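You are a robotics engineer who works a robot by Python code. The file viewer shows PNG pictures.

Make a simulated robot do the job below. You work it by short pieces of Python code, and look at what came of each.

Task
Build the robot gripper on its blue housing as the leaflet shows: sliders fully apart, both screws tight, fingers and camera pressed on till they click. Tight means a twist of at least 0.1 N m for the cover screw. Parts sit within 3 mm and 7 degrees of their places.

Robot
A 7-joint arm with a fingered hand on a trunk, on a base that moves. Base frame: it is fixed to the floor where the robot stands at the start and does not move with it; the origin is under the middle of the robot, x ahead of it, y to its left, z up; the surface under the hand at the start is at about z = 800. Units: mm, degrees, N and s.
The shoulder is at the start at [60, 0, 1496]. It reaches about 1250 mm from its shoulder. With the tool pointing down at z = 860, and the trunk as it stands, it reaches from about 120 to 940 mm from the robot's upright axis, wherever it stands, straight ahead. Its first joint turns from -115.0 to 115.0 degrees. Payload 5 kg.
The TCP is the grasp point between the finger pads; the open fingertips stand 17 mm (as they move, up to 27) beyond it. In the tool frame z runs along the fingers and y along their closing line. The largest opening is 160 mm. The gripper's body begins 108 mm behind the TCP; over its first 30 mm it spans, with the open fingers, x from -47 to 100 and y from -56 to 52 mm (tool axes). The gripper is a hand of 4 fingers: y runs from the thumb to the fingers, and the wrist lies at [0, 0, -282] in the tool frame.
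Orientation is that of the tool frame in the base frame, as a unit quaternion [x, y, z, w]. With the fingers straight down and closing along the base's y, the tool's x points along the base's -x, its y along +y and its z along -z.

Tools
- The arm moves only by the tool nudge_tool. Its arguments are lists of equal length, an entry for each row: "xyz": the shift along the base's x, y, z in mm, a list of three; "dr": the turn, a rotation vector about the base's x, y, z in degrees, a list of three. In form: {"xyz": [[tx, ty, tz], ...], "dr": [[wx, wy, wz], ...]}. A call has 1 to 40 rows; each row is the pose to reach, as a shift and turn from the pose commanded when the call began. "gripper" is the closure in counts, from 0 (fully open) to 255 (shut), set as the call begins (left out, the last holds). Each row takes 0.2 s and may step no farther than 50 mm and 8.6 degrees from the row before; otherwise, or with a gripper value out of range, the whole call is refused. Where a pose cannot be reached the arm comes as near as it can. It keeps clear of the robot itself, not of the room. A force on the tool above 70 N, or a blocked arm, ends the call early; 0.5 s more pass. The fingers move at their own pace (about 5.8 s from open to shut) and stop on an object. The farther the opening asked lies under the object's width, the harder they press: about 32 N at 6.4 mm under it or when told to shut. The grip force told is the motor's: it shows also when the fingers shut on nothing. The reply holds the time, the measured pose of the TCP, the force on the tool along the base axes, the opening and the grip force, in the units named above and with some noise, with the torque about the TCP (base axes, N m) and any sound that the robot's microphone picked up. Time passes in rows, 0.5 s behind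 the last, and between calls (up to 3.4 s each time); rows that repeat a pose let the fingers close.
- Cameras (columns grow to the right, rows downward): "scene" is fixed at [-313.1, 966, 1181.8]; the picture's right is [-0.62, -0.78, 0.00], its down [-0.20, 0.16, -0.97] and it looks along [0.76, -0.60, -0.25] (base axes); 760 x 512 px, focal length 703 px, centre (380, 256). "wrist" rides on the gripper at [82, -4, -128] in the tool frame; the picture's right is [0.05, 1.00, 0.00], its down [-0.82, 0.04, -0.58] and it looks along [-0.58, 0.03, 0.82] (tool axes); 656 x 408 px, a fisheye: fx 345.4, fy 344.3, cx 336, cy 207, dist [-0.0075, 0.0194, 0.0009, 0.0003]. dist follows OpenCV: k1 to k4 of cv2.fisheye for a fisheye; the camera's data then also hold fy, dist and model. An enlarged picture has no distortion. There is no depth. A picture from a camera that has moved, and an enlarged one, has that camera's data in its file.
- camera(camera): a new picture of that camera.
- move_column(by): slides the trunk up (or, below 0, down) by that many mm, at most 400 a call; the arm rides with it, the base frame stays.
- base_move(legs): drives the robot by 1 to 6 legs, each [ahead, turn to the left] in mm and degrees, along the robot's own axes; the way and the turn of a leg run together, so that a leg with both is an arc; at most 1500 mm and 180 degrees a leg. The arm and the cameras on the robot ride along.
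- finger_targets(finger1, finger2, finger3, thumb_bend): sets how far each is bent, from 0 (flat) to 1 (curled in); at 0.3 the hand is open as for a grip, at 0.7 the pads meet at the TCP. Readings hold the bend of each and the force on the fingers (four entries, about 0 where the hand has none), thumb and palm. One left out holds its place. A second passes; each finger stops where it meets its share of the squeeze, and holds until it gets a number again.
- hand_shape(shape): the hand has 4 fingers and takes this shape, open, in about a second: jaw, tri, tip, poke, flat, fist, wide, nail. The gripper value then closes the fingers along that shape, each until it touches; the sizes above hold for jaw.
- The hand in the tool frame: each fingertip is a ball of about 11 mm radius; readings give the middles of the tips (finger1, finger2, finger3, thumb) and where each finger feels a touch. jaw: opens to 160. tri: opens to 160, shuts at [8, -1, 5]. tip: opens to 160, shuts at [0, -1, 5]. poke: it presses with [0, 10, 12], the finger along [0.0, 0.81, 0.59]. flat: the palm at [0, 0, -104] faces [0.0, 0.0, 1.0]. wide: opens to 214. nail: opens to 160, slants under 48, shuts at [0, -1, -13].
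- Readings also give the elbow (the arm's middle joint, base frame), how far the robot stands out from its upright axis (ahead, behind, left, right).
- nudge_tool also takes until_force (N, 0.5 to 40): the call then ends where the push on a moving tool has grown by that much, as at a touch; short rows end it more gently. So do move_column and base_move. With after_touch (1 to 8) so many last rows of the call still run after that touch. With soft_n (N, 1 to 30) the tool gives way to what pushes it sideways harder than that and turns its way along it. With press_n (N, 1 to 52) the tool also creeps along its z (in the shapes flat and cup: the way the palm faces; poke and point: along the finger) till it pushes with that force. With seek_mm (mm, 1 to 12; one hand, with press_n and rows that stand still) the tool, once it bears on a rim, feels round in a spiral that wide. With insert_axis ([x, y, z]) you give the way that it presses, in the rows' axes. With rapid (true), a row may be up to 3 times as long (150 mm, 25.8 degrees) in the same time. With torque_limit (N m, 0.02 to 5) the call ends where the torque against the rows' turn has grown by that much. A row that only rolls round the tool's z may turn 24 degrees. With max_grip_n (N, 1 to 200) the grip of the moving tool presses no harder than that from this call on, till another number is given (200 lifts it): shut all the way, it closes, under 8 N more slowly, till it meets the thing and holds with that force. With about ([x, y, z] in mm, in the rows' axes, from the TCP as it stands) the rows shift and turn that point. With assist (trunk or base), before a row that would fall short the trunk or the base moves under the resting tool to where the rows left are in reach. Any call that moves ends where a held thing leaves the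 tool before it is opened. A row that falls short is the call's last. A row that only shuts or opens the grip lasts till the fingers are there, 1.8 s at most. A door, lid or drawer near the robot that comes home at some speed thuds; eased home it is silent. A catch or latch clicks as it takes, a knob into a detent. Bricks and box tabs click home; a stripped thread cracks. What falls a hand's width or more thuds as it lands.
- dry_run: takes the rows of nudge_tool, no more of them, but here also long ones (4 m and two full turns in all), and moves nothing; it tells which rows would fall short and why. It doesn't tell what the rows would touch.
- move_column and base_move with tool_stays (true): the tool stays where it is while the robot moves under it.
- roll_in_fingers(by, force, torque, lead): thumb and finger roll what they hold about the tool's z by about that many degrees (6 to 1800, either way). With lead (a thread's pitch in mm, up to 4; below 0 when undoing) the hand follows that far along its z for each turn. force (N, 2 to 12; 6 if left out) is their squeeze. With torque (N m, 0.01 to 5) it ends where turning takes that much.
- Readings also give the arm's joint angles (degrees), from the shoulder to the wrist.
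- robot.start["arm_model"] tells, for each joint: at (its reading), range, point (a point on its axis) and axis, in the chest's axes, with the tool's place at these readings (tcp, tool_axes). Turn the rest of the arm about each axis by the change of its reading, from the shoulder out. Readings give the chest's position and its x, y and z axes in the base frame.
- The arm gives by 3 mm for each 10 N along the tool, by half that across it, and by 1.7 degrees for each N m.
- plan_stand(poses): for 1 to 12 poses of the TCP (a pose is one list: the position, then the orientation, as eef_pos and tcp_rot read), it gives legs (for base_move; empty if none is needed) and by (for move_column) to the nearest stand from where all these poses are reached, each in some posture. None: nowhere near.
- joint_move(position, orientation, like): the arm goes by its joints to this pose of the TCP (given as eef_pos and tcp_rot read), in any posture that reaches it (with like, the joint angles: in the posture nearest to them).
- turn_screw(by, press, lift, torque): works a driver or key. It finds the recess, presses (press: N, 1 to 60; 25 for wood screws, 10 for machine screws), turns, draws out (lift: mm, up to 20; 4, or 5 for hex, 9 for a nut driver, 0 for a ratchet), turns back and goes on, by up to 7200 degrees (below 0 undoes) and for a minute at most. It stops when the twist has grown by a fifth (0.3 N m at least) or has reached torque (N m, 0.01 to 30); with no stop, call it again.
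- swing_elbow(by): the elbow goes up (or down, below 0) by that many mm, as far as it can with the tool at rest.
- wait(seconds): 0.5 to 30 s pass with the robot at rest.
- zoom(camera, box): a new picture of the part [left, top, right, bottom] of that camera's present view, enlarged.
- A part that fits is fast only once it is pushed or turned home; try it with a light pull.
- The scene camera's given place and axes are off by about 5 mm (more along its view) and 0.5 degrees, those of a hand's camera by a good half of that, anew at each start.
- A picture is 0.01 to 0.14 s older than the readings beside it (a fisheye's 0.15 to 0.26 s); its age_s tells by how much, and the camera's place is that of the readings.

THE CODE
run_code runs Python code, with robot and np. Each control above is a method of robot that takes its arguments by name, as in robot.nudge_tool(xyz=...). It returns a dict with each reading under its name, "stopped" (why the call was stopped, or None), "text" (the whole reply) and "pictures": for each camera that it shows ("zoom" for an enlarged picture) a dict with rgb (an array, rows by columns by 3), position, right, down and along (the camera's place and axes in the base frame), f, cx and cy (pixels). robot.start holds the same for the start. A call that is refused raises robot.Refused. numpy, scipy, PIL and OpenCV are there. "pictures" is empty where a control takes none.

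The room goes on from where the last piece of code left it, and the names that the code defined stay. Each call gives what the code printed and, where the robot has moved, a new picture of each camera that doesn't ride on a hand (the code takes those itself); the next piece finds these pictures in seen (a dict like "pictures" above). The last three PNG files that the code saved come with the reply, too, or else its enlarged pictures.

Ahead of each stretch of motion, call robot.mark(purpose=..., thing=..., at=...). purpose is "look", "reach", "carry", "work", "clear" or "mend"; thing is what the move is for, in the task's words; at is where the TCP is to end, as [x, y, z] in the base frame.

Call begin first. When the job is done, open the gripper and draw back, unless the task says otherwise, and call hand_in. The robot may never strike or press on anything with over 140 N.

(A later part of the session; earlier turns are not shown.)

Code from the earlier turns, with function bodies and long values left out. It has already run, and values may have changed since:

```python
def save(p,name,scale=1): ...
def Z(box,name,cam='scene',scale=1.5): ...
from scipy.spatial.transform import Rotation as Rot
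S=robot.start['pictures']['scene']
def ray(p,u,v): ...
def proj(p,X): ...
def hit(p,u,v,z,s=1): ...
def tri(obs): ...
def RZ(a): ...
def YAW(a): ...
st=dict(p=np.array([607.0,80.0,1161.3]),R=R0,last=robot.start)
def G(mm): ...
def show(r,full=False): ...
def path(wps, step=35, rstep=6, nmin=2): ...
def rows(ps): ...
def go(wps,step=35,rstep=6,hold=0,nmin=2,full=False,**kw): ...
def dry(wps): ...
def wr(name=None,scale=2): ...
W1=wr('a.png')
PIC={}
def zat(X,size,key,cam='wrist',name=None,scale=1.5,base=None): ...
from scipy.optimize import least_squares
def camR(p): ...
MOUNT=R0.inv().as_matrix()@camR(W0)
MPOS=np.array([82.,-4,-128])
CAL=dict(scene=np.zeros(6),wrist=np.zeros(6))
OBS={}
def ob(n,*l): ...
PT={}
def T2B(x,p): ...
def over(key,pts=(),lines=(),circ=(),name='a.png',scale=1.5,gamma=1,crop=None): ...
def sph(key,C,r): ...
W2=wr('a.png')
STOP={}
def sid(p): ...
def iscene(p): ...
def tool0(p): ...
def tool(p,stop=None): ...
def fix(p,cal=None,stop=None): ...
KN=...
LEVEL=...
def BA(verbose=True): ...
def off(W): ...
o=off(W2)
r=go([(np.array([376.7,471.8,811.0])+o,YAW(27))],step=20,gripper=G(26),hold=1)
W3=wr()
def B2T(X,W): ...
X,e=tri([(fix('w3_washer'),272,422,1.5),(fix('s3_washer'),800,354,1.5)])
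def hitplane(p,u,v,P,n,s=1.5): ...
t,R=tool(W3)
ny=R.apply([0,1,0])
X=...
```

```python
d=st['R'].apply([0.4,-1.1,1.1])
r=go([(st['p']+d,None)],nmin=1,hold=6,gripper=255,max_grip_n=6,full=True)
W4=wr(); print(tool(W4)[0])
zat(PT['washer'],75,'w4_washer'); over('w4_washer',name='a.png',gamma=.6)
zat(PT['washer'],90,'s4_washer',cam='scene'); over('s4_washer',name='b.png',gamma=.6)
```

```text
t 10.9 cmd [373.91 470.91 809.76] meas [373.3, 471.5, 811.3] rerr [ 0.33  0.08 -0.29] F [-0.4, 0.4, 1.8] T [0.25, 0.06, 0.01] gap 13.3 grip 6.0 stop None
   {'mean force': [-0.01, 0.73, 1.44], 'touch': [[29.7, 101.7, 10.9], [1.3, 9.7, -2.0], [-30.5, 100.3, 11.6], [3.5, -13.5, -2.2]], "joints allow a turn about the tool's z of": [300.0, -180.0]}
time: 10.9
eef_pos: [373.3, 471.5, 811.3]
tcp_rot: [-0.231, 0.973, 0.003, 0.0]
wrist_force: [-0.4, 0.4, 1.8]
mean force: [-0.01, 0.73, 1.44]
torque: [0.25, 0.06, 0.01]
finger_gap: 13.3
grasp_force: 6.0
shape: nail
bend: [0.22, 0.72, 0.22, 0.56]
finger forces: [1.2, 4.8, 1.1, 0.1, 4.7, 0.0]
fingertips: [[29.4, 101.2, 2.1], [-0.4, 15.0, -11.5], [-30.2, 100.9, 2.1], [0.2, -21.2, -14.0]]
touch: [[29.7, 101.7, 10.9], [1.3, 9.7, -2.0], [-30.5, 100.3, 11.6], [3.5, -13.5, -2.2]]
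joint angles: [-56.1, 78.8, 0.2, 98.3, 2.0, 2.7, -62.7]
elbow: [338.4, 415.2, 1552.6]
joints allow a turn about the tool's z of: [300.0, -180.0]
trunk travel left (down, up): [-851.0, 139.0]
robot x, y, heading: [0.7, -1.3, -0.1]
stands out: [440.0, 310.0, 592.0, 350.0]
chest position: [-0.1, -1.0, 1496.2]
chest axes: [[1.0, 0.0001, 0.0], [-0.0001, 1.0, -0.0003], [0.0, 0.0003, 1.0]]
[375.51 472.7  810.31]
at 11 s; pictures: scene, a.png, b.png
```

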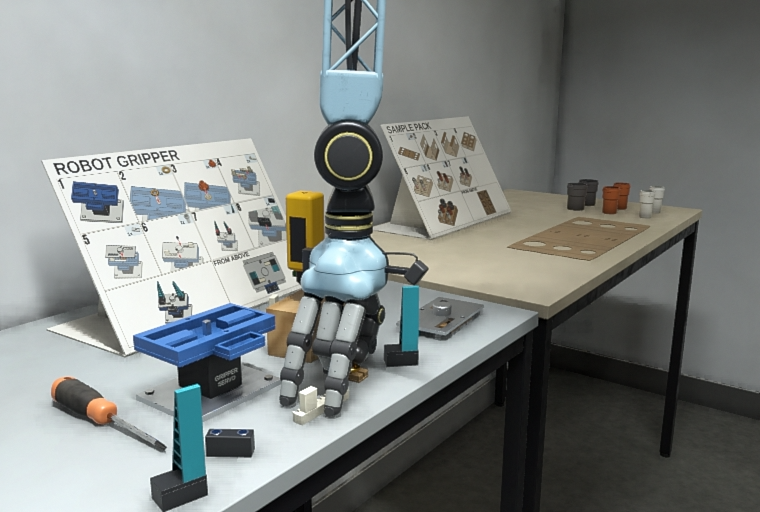

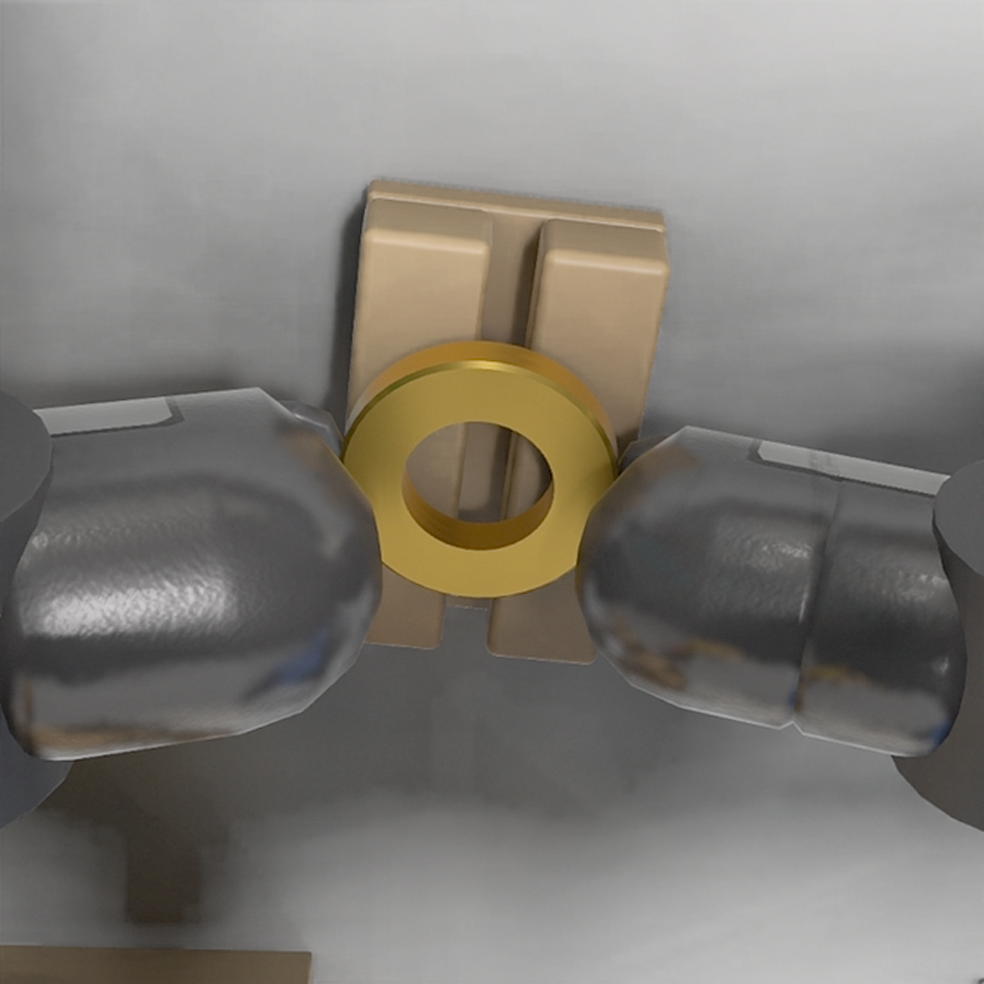

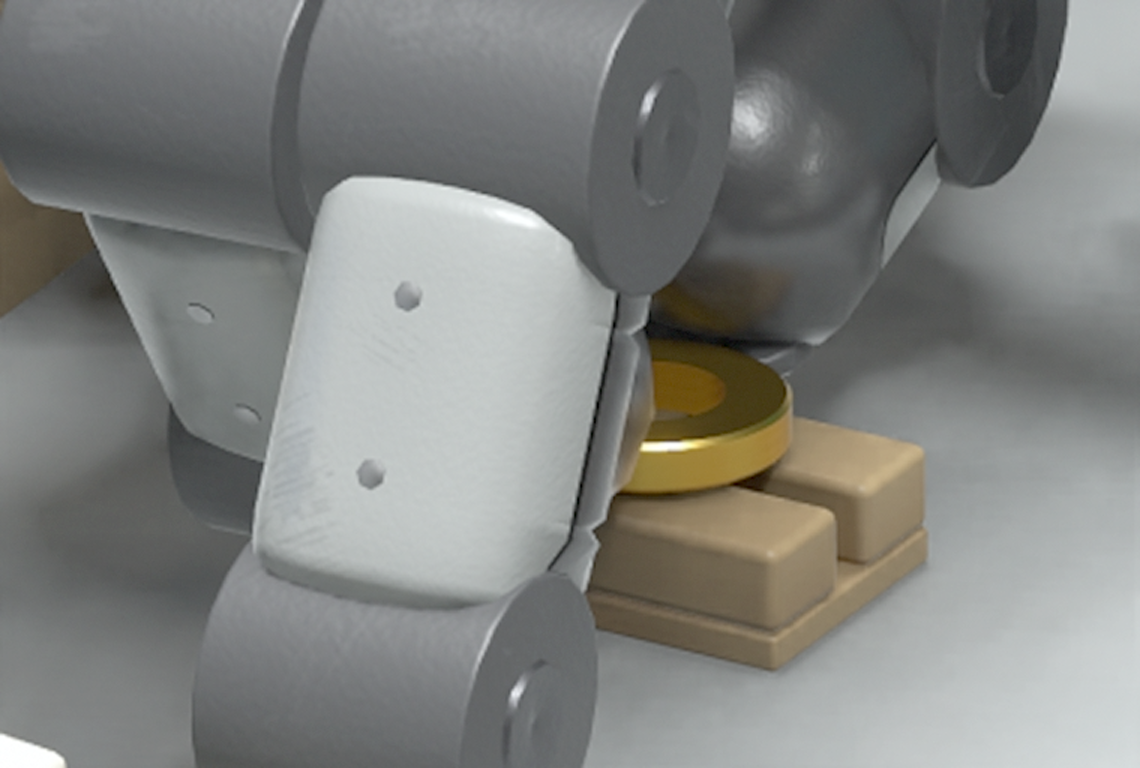

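```python
zat([320,560,815],150,'s4_rackA',cam='scene',name='a.png')
wr('b.png')
save(PIC['w2_rackA'],'c.png',1.5)
```

```text
at 11 s; pictures: a.png, b.png, c.png
```

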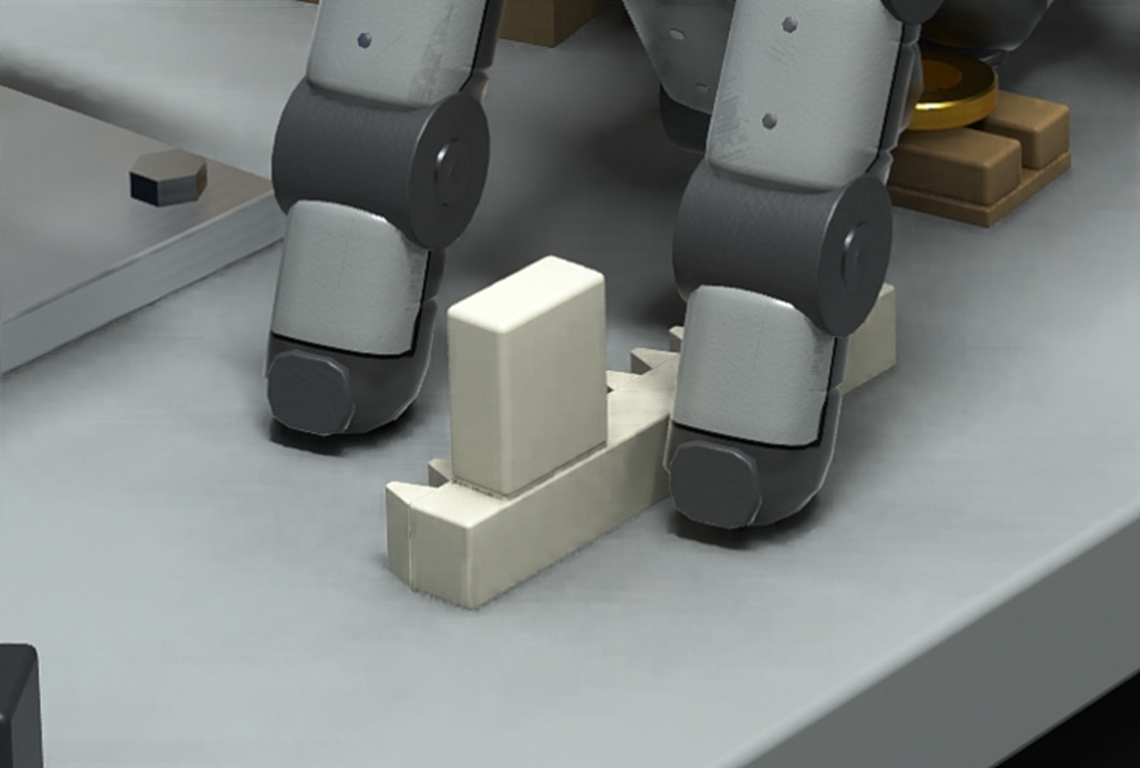

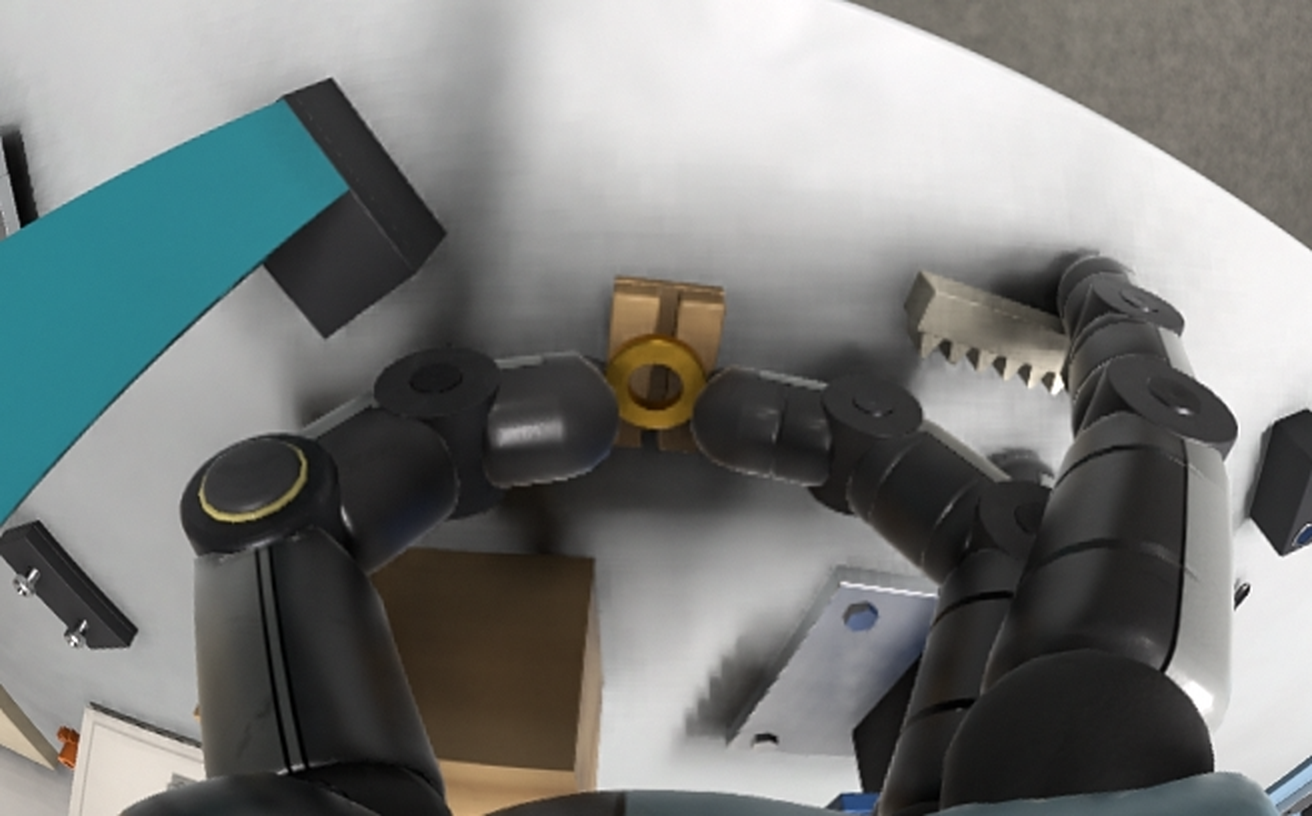

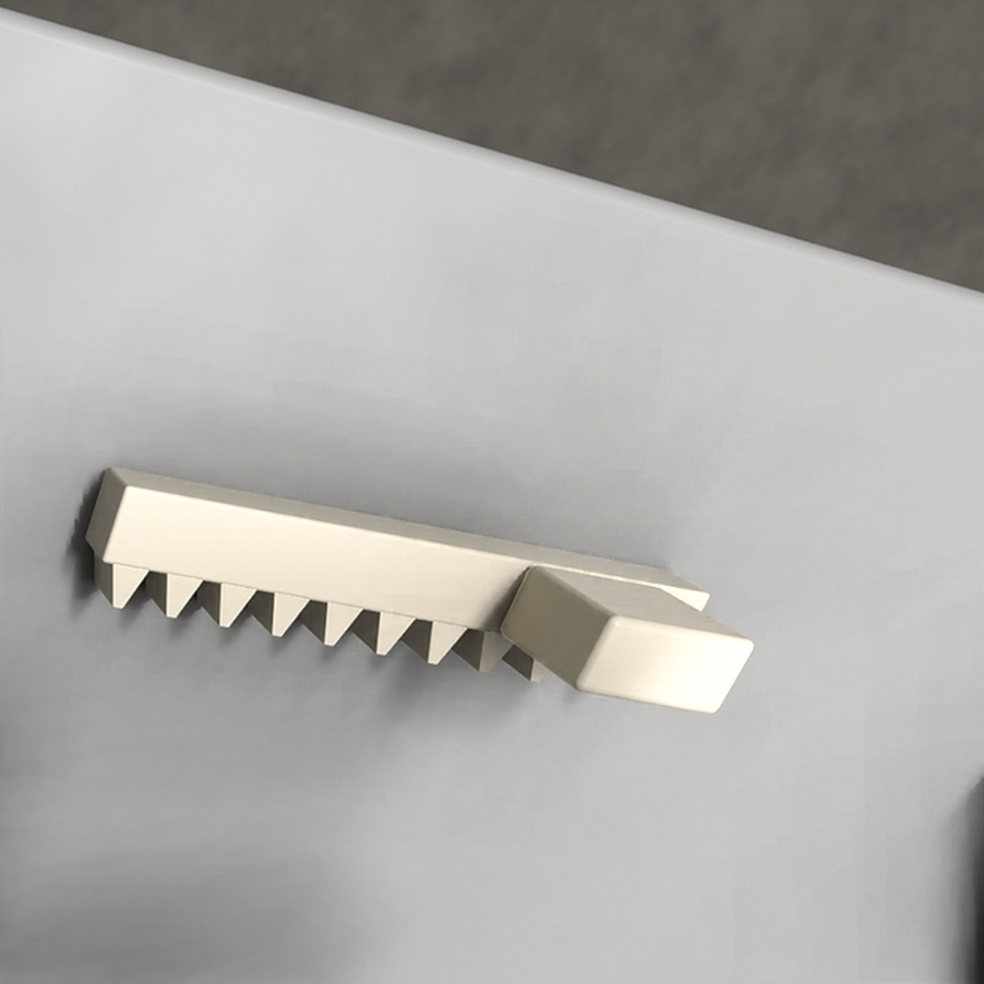

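```python
r=show(robot.finger_targets(finger1=0.0,finger3=0.0),True)
zat(PT['washer'],75,'w5_washer'); over('w5_washer',name='a.png',gamma=.6)
```

```text
t 11.8 cmd [373.91 470.91 809.76] meas [373.5, 471.2, 810.9] rerr [ 0.03 -0.11 -0.18] F [0.1, -0.8, 0.4] T [-0.01, -0.01, -0.02] gap 119.7 grip 5.0 stop None
   {'mean force': [-0.26, 0.17, 1.42], 'touch': [None, [1.0, 9.5, -1.8], None, [3.4, -12.9, -1.6]]}
time: 11.8
eef_pos: [373.5, 471.2, 810.9]
tcp_rot: [-0.232, 0.973, 0.0, 0.001]
wrist_force: [0.1, -0.8, 0.4]
mean force: [-0.26, 0.17, 1.42]
torque: [-0.01, -0.01, -0.02]
finger_gap: 119.7
grasp_force: 5.0
shape: fingers
bend: [0.15, 0.72, 0.15, 0.56]
finger forces: [0.0, 5.2, 0.0, 0.0, 5.5, 0.0]
fingertips: [[29.8, 109.2, -2.4], [0.0, 17.3, -11.7], [-30.1, 109.6, -3.2], [0.2, -21.2, -14.0]]
touch: [-, [1.0, 9.5, -1.8], -, [3.4, -12.9, -1.6]]
joint angles: [-56.5, 78.9, -0.2, 98.1, 2.2, 3.0, -62.5]
elbow: [335.6, 413.9, 1549.7]
trunk travel left (down, up): [-851.0, 139.0]
robot x, y, heading: [0.7, -1.3, -0.1]
stands out: [437.0, 310.0, 600.0, 350.0]
chest position: [-0.0, -1.0, 1496.2]
chest axes: [[1.0, -0.0001, -0.0001], [0.0001, 1.0, -0.0003], [0.0001, 0.0003, 1.0]]
at 12 s; pictures: scene, a.png
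```

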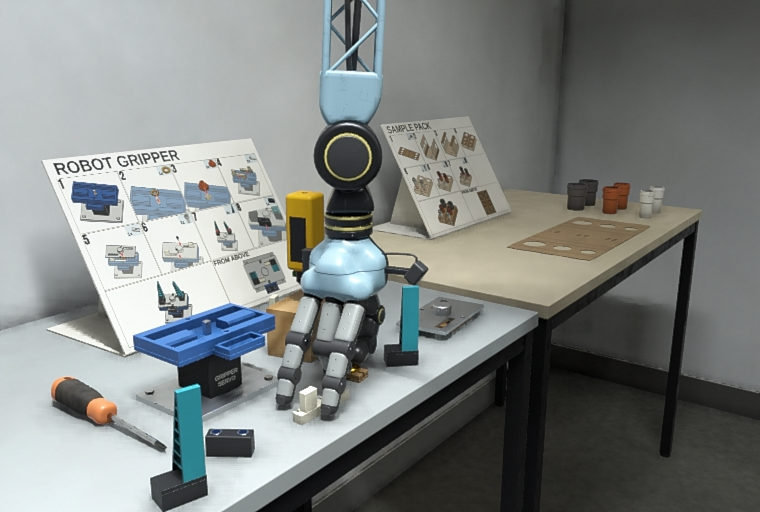

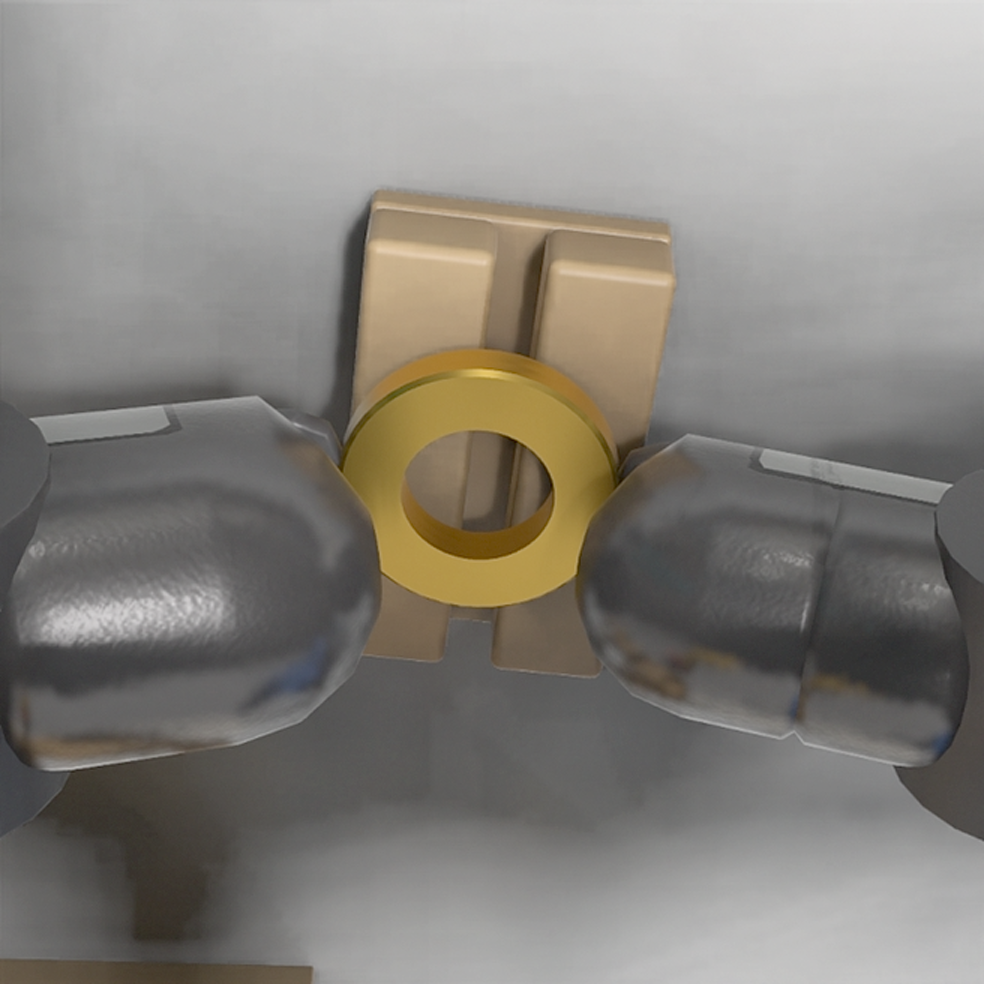

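```python
def run(ps,full=False,**kw):
    r=robot.nudge_tool(**rows(ps),**kw)
    if r['stopped'] or 'press_n' in kw or 'soft_n' in kw:
        st['p']=np.array(r['eef_pos'],float); st['R']=ps[-1][1]
    else: st['p'],st['R']=ps[-1]
    return show(r,full)
def liftgo(dz,wps,step=35,rstep=6,hold=1,**kw):
    p0,R_=st['p'].copy(),st['R']; pre=[(p0+[0,0,z],R_) for z in dz]
    st['p']=pre[-1][0]; ps=path(wps,step,rstep); st['p']=p0
    return run(pre+ps+[ps[-1]]*hold,**kw)
robot.mark(purpose='carry',thing='washer',at=[446,635,892])
r=liftgo([4,12,20],[([374,475,915],YAW(27)),([400,540,935],YAW(22)),([445,635,922],YAW(15))])
print(r['fingertips'],r['finger forces'])
W6=wr('a.png'); print(tool(W6)[0])
zat([448,634,900],110,'w6_shaft'); over('w6_shaft',name='b.png',gamma=.7)
zat([448,634,905],130,'s6_shaft',cam='scene'); over('s6_shaft',name='c.png',gamma=.7)
zat([440,634,889],220,'w6_hous');
```

```text
t 14.9 cmd [445. 635. 922.] meas [443.8, 635.9, 919.8] rerr [-0.11 -0.01  0.06] F [0.2, 0.2, 0.3] T [0.01, -0.01, -0.02] gap 121.4 grip 5.3 stop None
   {'touch': [None, [1.6, 9.7, -2.2], None, [3.0, -13.0, -1.5]], "joints allow a turn about the tool's z of": [260.0, -160.0]}
[[30.1, 111.3, -5.1], [0.4, 16.1, -11.6], [-29.6, 110.9, -5.0], [0.2, -21.2, -14.0]] [0.0, 4.8, 0.0, 0.1, 4.9, 0.0]
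[445.7  635.16 920.08]
Traceback (most recent call last):
  File "code22", line 17, in <module>
    zat([440,634,889],220,'w6_hous');
    ~~~^^^^^^^^^^^^^^^^^^^^^^^^^^^^^
  File "code11", line 8, in zat
    p=robot.zoom(camera=cam,box=[int(round(u-h)),int(round(v-hv)),int(round(u+h)),int(round(v+hv))])['pictures']['zoom']
      ~~~~~~~~~~^^^^^^^^^^^^^^^^^^^^^^^^^^^^^^^^^^^^^^^^^^^^^^^^^^^^^^^^^^^^^^^^^^^^^^^^^^^^^^^^^^^^
Refused: -23 is not a number from 0 to 408
at 15 s; pictures: scene, a.png, b.png, c.png
```

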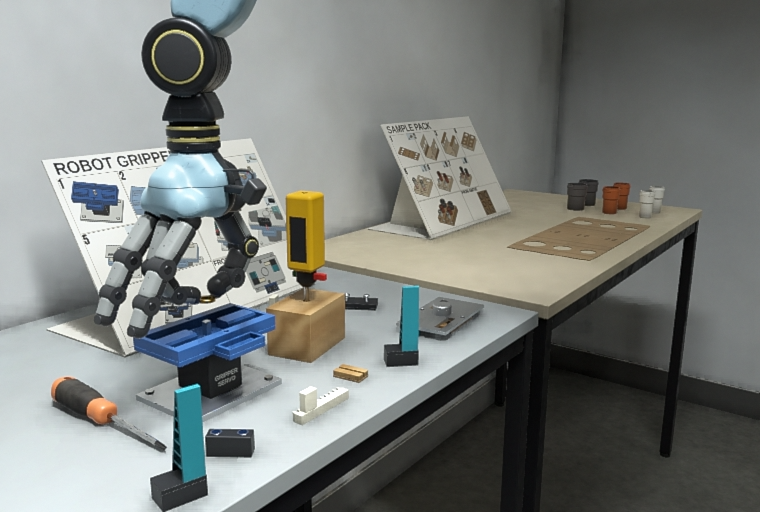

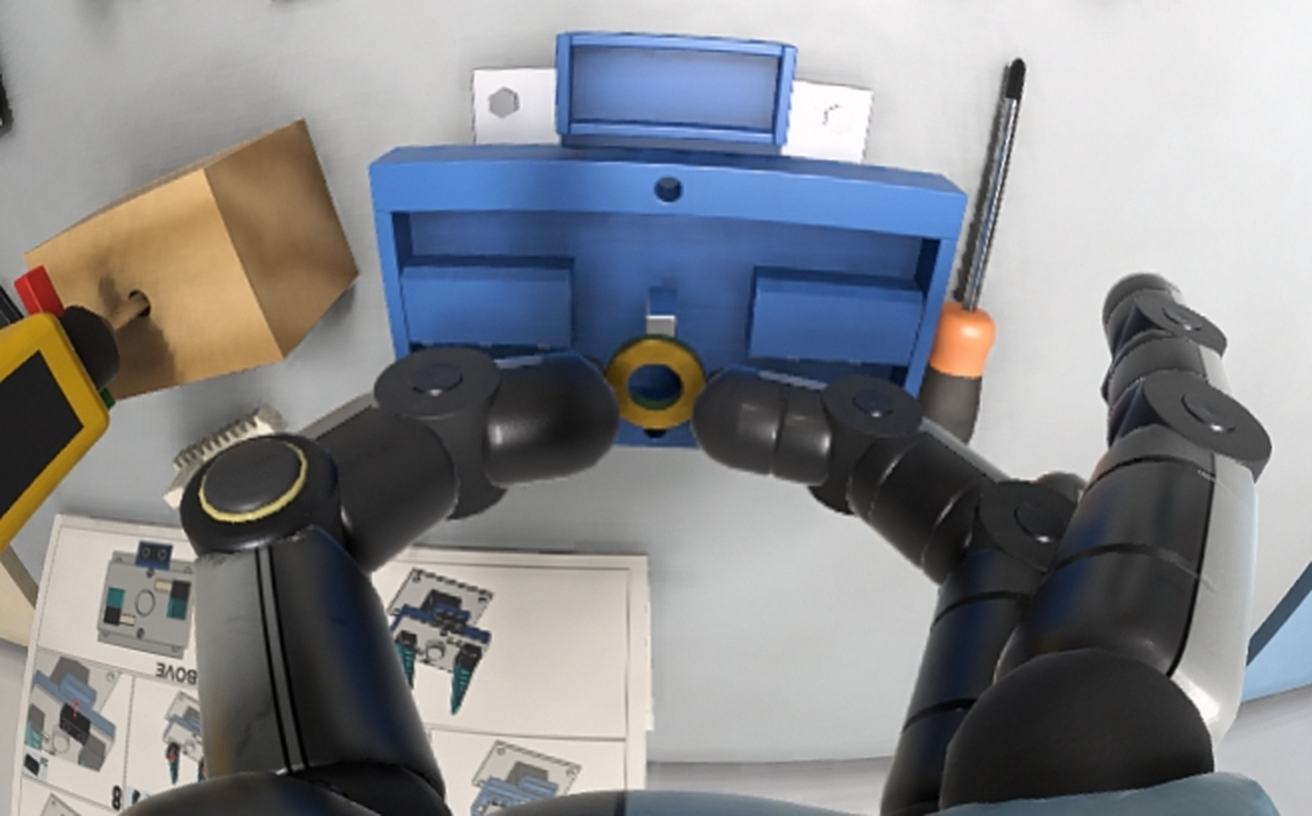

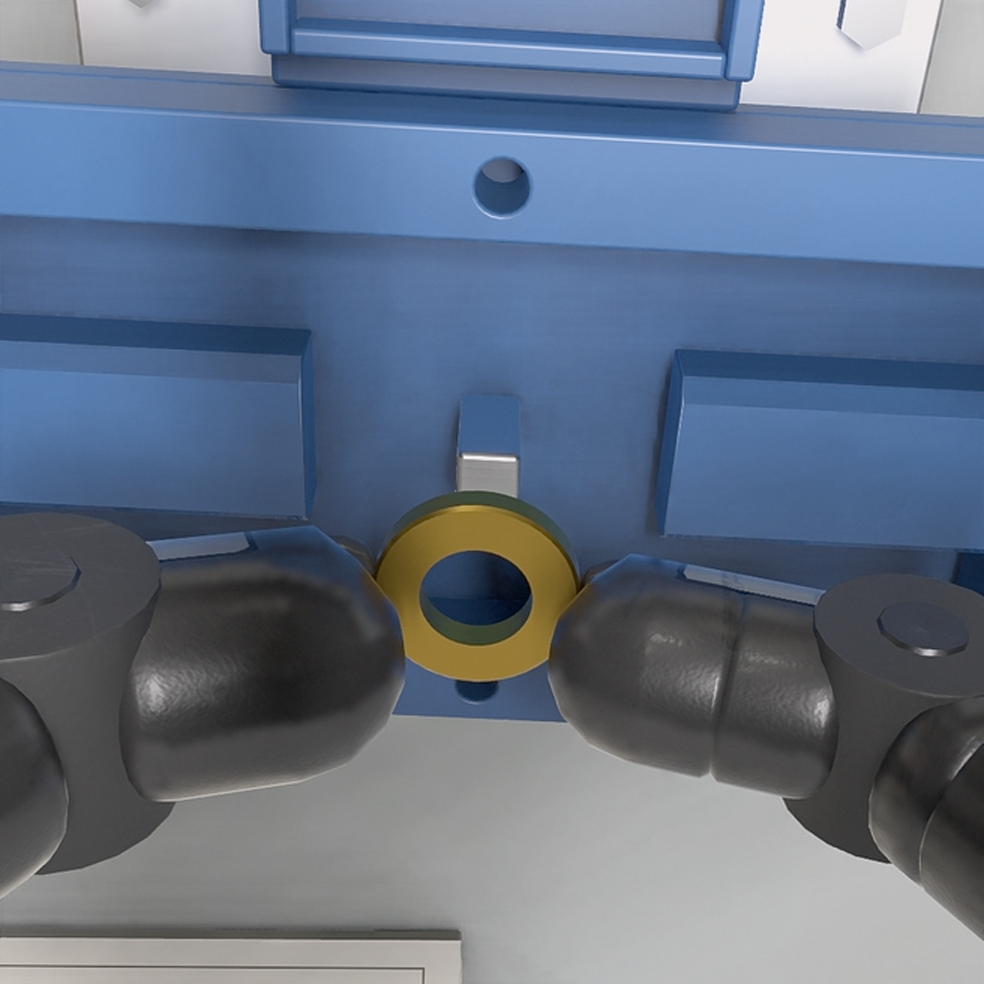

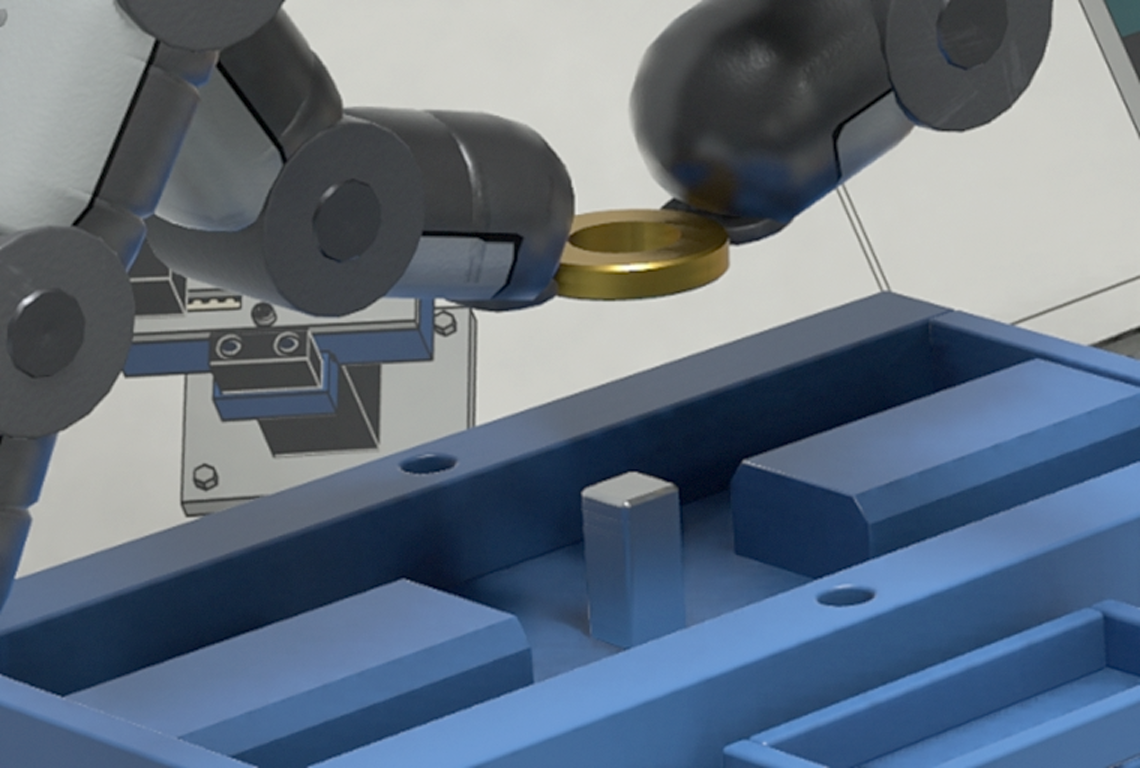

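```python
zat([445,578,885],90,'w6_R'); over('w6_R',name='a.png',gamma=.7)
zat([418,680,885],90,'w6_L'); over('w6_L',name='b.png',gamma=.7)
zat([392,619,880],80,'w6_P'); over('w6_P',name='c.png',gamma=.7)
zat([640,450,815],130,'w6_rackB'); zat([500,455,900],130,'w6_drv');
```

```text
at 15 s; pictures: a.png, b.png, c.png
```

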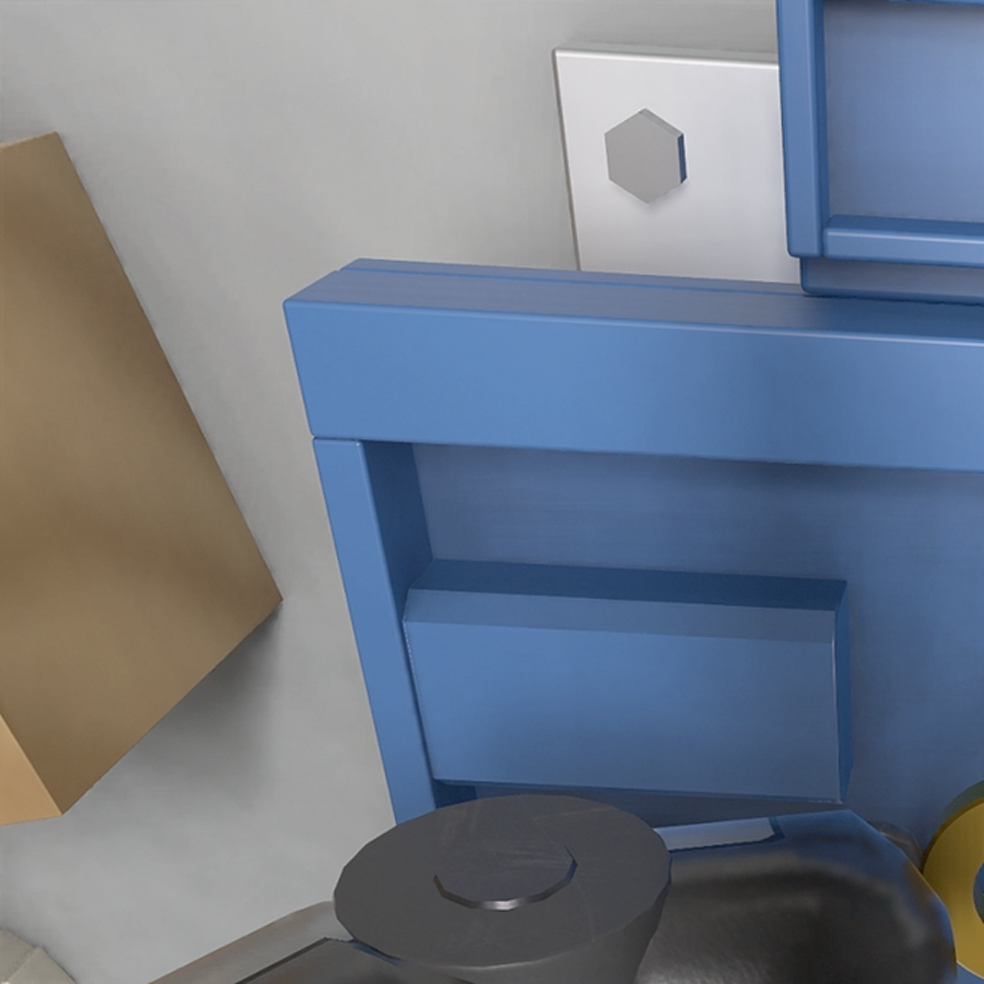

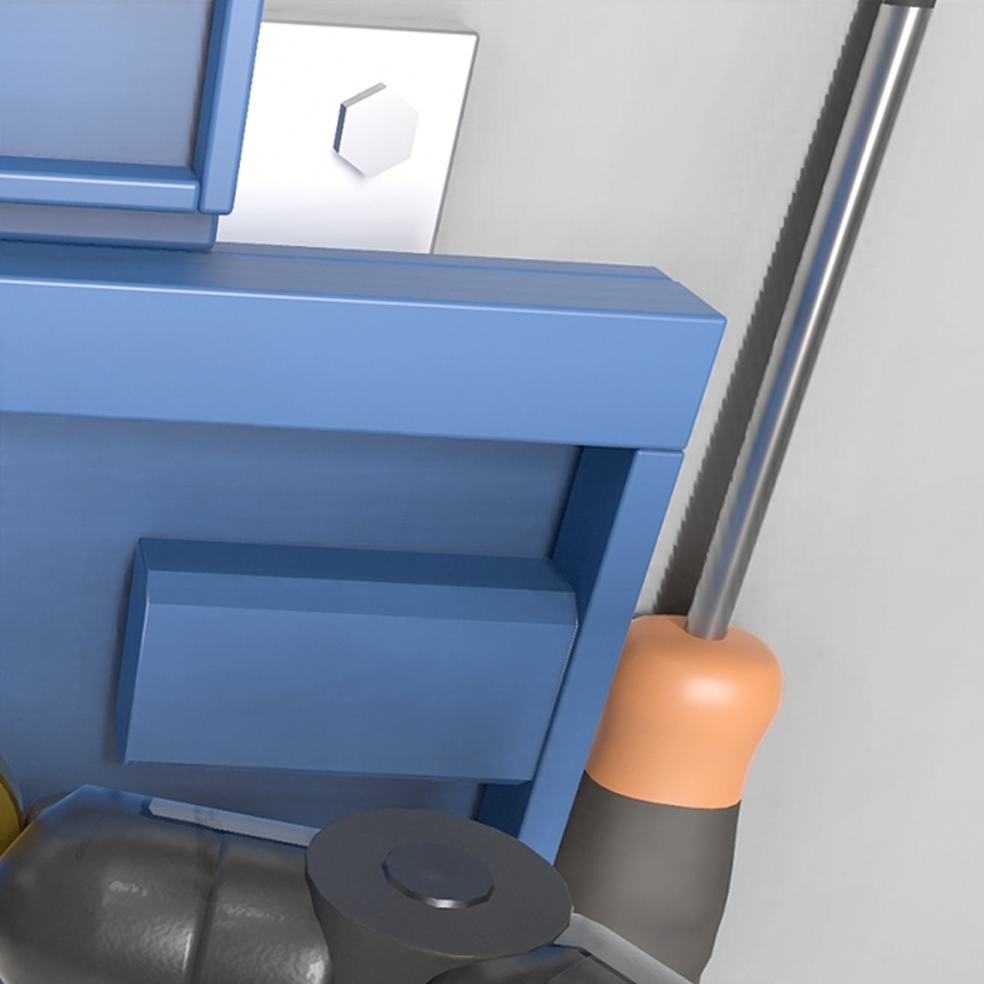

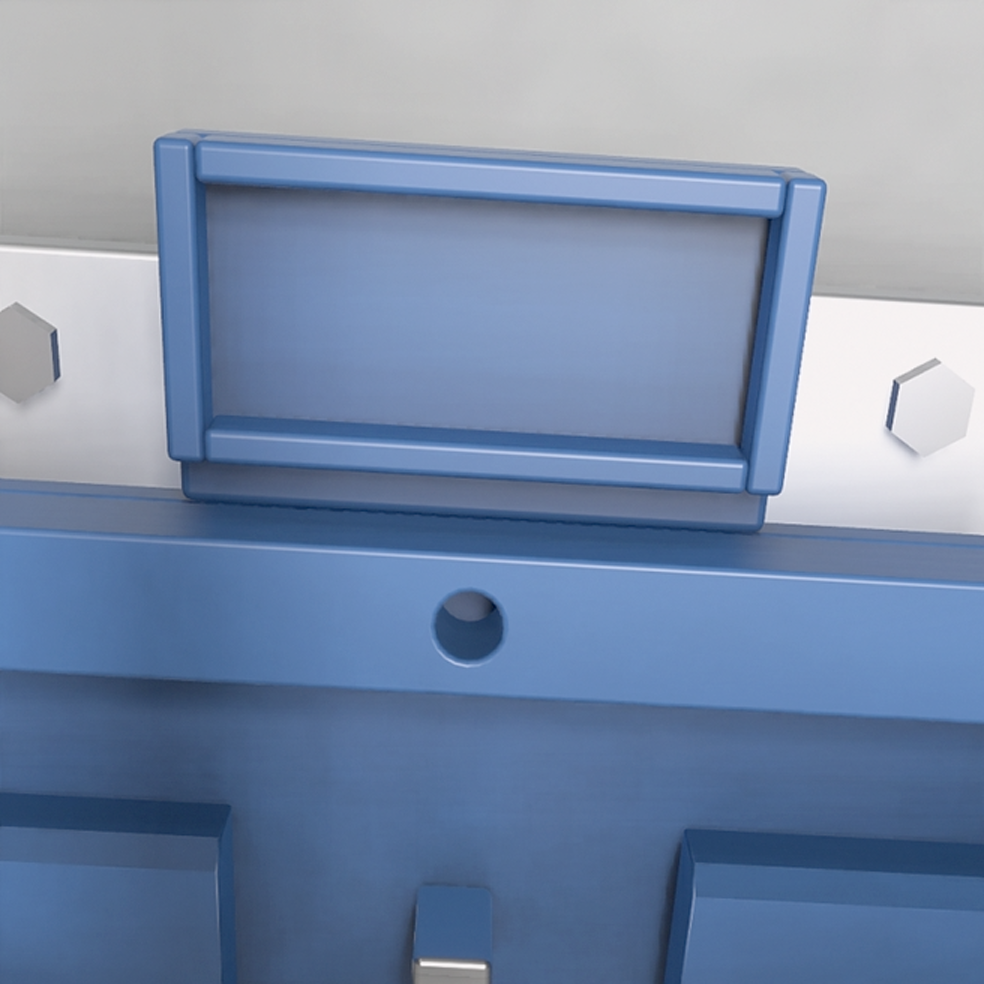

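```python
ob('h_near',('w6_P',469,627,1.5),('s6_shaft',846,595,1.5))
ob('h_far',('w6_shaft',477,686,1.5),('s6_shaft',428,463,1.5),('pSh',255,197,1.5))
ob('h_nr',('w6_R',283,301,1.5)); ob('h_nl',('w6_L',727,318,1.5)); ob('bolt',('w6_R',642,160,1.5)); ob('bl_bl',('w6_R',56,131,1.5)); ob('bl_tfl',('w6_R',62,816,1.5))
ob('wash6',('w6_shaft',476,599,1.5),('s6_shaft',626,238,1.5))
ob('sh_nl',('w6_shaft',519,458,1.5),('s6_shaft',626,505,1.5)); ob('sh_nr',('w6_shaft',458,455,1.5),('s6_shaft',679,485,1.5))
ob('sh_bl',('w6_shaft',520,397,1.5),('s6_shaft',629,648,1.5))
ob('blkR_n',('w6_R',833,643,1.5),('s6_shaft',853,494,1.5)); ob('blkR_f',('w6_R',840,801,1.5),('s6_shaft',744,460,1.5)); ob('blkR_c',('w6_R',836,611,1.5),('s6_shaft',868,522,1.5))
ob('blkL_n',('w6_L',149,602,1.5),('s6_shaft',516,615,1.5)); ob('blkL_f',('w6_L',126,761,1.5),('s6_shaft',403,578,1.5))
ob('pk_nl',('w6_P',828,179,1.5),('pH',688,352,1.5)); ob('pk_nr',('w6_P',153,137,1.5),('pH',896,270,1.5))
BA()
print(tool(W6)[0],B2T(PT['wash6'],W6))
p=fix('w6_R');q=fix('w6_L');z=PT['h_near'][2]
a=np.degrees(np.arctan2(*(PT['h_nl']-PT['h_nr'])[[1,0]]))-90; print('yaw',a,np.degrees(np.arctan2(*(PT['h_far']-PT['h_near'])[[1,0]])))
HY=a; HC=(PT['h_near']+PT['h_far'])/2
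def B2H(X): return RZ(-HY).apply(np.array(X)-HC)
def H2B(x): return HC+RZ(HY).apply(x)
print(HC)
for n in ['h_near','h_nl','h_nr','sh_nl','sh_nr','sh_bl','blkR_n','blkR_f','blkR_c','blkL_n','blkL_f','pk_nl','pk_nr','wash6']: print(n,B2H(PT[n]))
print('inner',B2H(hit(p,361,440,z,1.5)),B2H(hit(q,636,449,z,1.5)))
print('pocket inner',[B2H(hit(fix('w6_P'),u,v,PT['pk_nl'][2],1.5)) for u,v in [(196,181),(783,218),(748,462),(205,428)]])
```

```text
cost 31.3 {'scene': array([-0.86, -3.96, -5.46, -0.15, -0.23, -0.12]), 'wrist': array([ 1.72,  0.32, -0.09,  0.2 ,  0.05, -0.12])} sd [1.88 1.83 1.65 0.11 0.12 0.11 0.47 0.49 0.86 0.12 0.1  0.09]
 stop [ 526.3   76.5 1288.4] [ 0.17  0.25  0.01  0.07 -0.08 -0.02]
 stop [ 308.8  417.5 1198.2] [-1.86  0.19  0.05 -0.08  0.    0.06]
 stop [ 306.5  433.3 1028. ] [-0.2  -0.52 -0.16 -0.03 -0.04  0.  ]
 stop [303.8 431.6 940.1] [ 0.37  0.28 -0.06  0.    0.01  0.01]
 stop [ 367.1  610.  1047.8] [ 0.68 -0.26  0.11  0.01  0.09 -0.05]
cv_h1 [422.31 220.47 814.96] [('pW', 0.17), ('pB', 0.15), ('w1_cover', 0.14)]
cv_h2 [488.44 245.95 814.91] [('pW', 0.16), ('pB', 0.51), ('w1_cover', 0.03)]
cv_nl [389.73 287.62 815.13] [('pW', 0.18), ('pB', 0.3), ('w1_cover', 0.12)]
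cv_fl [467.52 317.86 814.81] [('pW', 0.16), ('pB', 0.92), ('w1_cover', 0.15)]
cv_fr [521.26 178.9  814.75] [('pW', 0.29), ('pB', 0.68), ('w1_cover', 0.16)]
cv_nr [443.37 148.98 814.86] [('pB', 0.29), ('w1_cover', 0.08)]
bl_br [493.97 395.2  800.42] [('pW2', 0.05), ('pB', 0.08), ('w1_wash', 0.04)]
bl_bl [444.84 487.39 800.46] [('pW2', 0.06), ('pB', 0.19), ('w1_wash', 0.07), ('w2_bl', 0.04), ('w3_washer', 0.05), ('w6_R', 0.05)]
bl_tr [493.98 395.14 869.72] [('pW2', 0.16), ('pD', 0.29), ('w1_wash', 0.14)]
bl_tl [445.01 487.62 869.79] [('pW2', 0.14), ('pD', 0.17), ('w1_wash', 0.06), ('w2_bl', 0.06)]
washer [375.88 470.76 814.05] [('pW', 0.17), ('pWa', 0.08), ('w1_wash', 0.21), ('w2_washer', 0.03), ('w3_washer', 0.03)]
bolt [420.38 567.46 812.45] [('pW2', 0.16), ('pH', 0.09), ('w1_hous', 0.35), ('w6_R', 0.15)]
h_near [412.8  625.17 888.93] [('pSh', 0.07), ('w1_hous', 0.08), ('w6_P', 0.03), ('s6_shaft', 0.07)]
h_nr [426.06 551.45 888.97] [('pH', 0.3), ('w1_hous', 0.19), ('w2_bl', 0.1), ('w6_R', 0.17)]
h_nl [387.37 695.6  889.01] [('pH', 0.41), ('w1_hous', 0.32), ('w6_L', 0.08)]
lens1 [289.69 671.48 824.92] [('pC', 0.03), ('w1_hous', 0.02)]
lens2 [307.87 693.01 824.88] [('pC', 0.01), ('w1_hous', 0.0)]
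screw1 [589.07 282.15 820.83] [('pS', 0.91), ('pW', 0.13), ('w1_cover', 0.24)]
bl_tfl [506.65 520.01 869.66] [('w2_bl', 0.11), ('w1_tips', 0.03), ('pD', 0.25), ('w6_R', 0.13)]
stand1 [352.89 474.   800.34] [('w3_washer', 0.06), ('w2_washer', 0.08), ('pWa', 0.04), ('s3_washer', 0.2)]
stand2 [362.29 452.18 799.94] [('w3_washer', 0.06), ('w2_washer', 0.08), ('pWa', 0.11), ('s3_washer', 0.1)]
h_far [481.51 643.61 888.97] [('w6_shaft', 0.0), ('s6_shaft', 0.03), ('pSh', 0.04)]
wash6 [445.95 633.15 923.14] [('w6_shaft', 0.04), ('s6_shaft', 0.23)]
sh_nl [442.64 637.05 893.63] [('w6_shaft', 0.03), ('s6_shaft', 0.18)]
sh_nr [444.57 629.68 893.76] [('w6_shaft', 0.02), ('s6_shaft', 0.09)]
sh_bl [442.25 637.22 876.59] [('w6_shaft', 0.09), ('s6_shaft', 0.56)]
blkR_n [444.06 608.63 888.04] [('w6_R', 0.02), ('s6_shaft', 0.14)]
blkR_f [462.61 613.73 888.15] [('w6_R', 0.06), ('s6_shaft', 0.37)]
blkR_c [441.7  608.05 885.2 ] [('w6_R', 0.03), ('s6_shaft', 0.19)]
blkL_n [431.41 655.28 888.17] [('w6_L', 0.01), ('s6_shaft', 0.04)]
blkL_f [450.08 660.19 888.06] [('w6_L', 0.01), ('s6_shaft', 0.08)]
pk_nl [370.28 642.54 883.47] [('w6_P', 0.04), ('pH', 0.21)]
pk_nr [384.82 588.87 882.92] [('w6_P', 0.04), ('pH', 0.22)]
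[[ 0.27  0.1   0.2 ]
 [-0.03  0.16 -0.01]
 [-0.42 -0.54 -0.36]
 [-0.55 -0.86 -0.4 ]
 [-0.21 -0.26 -0.11]]
[446.38 634.9  920.19] [ 0.86 -1.58 -2.95]
yaw 15.024366835446202 15.02765329771314
[447.15 634.39 888.95]
h_near [-35.57  -0.    -0.02]
h_nl [-41.87  74.61   0.06]
h_nr [-41.87 -74.64   0.02]
sh_nl [-3.66  3.74  4.67]
sh_nr [-3.72 -3.88  4.81]
sh_bl [ -4.     4.   -12.37]
blkR_n [ -9.66 -24.07  -0.91]
blkR_f [  9.58 -23.96  -0.8 ]
blkR_c [-12.09 -24.02  -3.75]
blkL_n [-9.78 24.25 -0.79]
blkL_f [ 9.51 24.15 -0.89]
pk_nl [-72.13  27.79  -5.48]
pk_nr [-72.   -27.81  -6.03]
wash6 [-1.48 -0.89 34.19]
inner [-29.17 -69.81  -0.02] [-29.    69.88  -0.02]
pocket inner [array([-69.14, -24.36,  -5.48]), array([-69.12,  24.55,  -5.48]), array([-49.96,  24.39,  -5.48]), array([-50.16, -24.32,  -5.48])]
at 15 s; pictures: none, as the robot has not moved
```

```python
def dH(d): return RZ(HY).apply(d)
r=go([(st['p']+dH([1.48,.89,-23.5]),None)],step=12,hold=1)
W7=wr(); print(tool(W7)[0])
zat([448,634,895],70,'w7_shaft'); over('w7_shaft',name='a.png',gamma=.7)
zat([448,634,897],90,'s7_shaft',cam='scene'); over('s7_shaft',name='b.png',gamma=.7)
```

```text
t 16.1 cmd [446.2  636.24 898.5 ] meas [445.5, 637.4, 897.2] rerr [ 0.01 -0.11  0.17] F [0.2, -0.6, -0.3] T [-0.01, -0.01, -0.02] gap 121.4 grip 4.7 stop None
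   {'touch': [None, [1.0, 9.9, -1.3], None, [3.1, -13.2, -1.7]], "joints allow a turn about the tool's z of": [260.0, -160.0]}
[447.42 637.78 898.25]
at 16 s; pictures: scene, a.png, b.png
```

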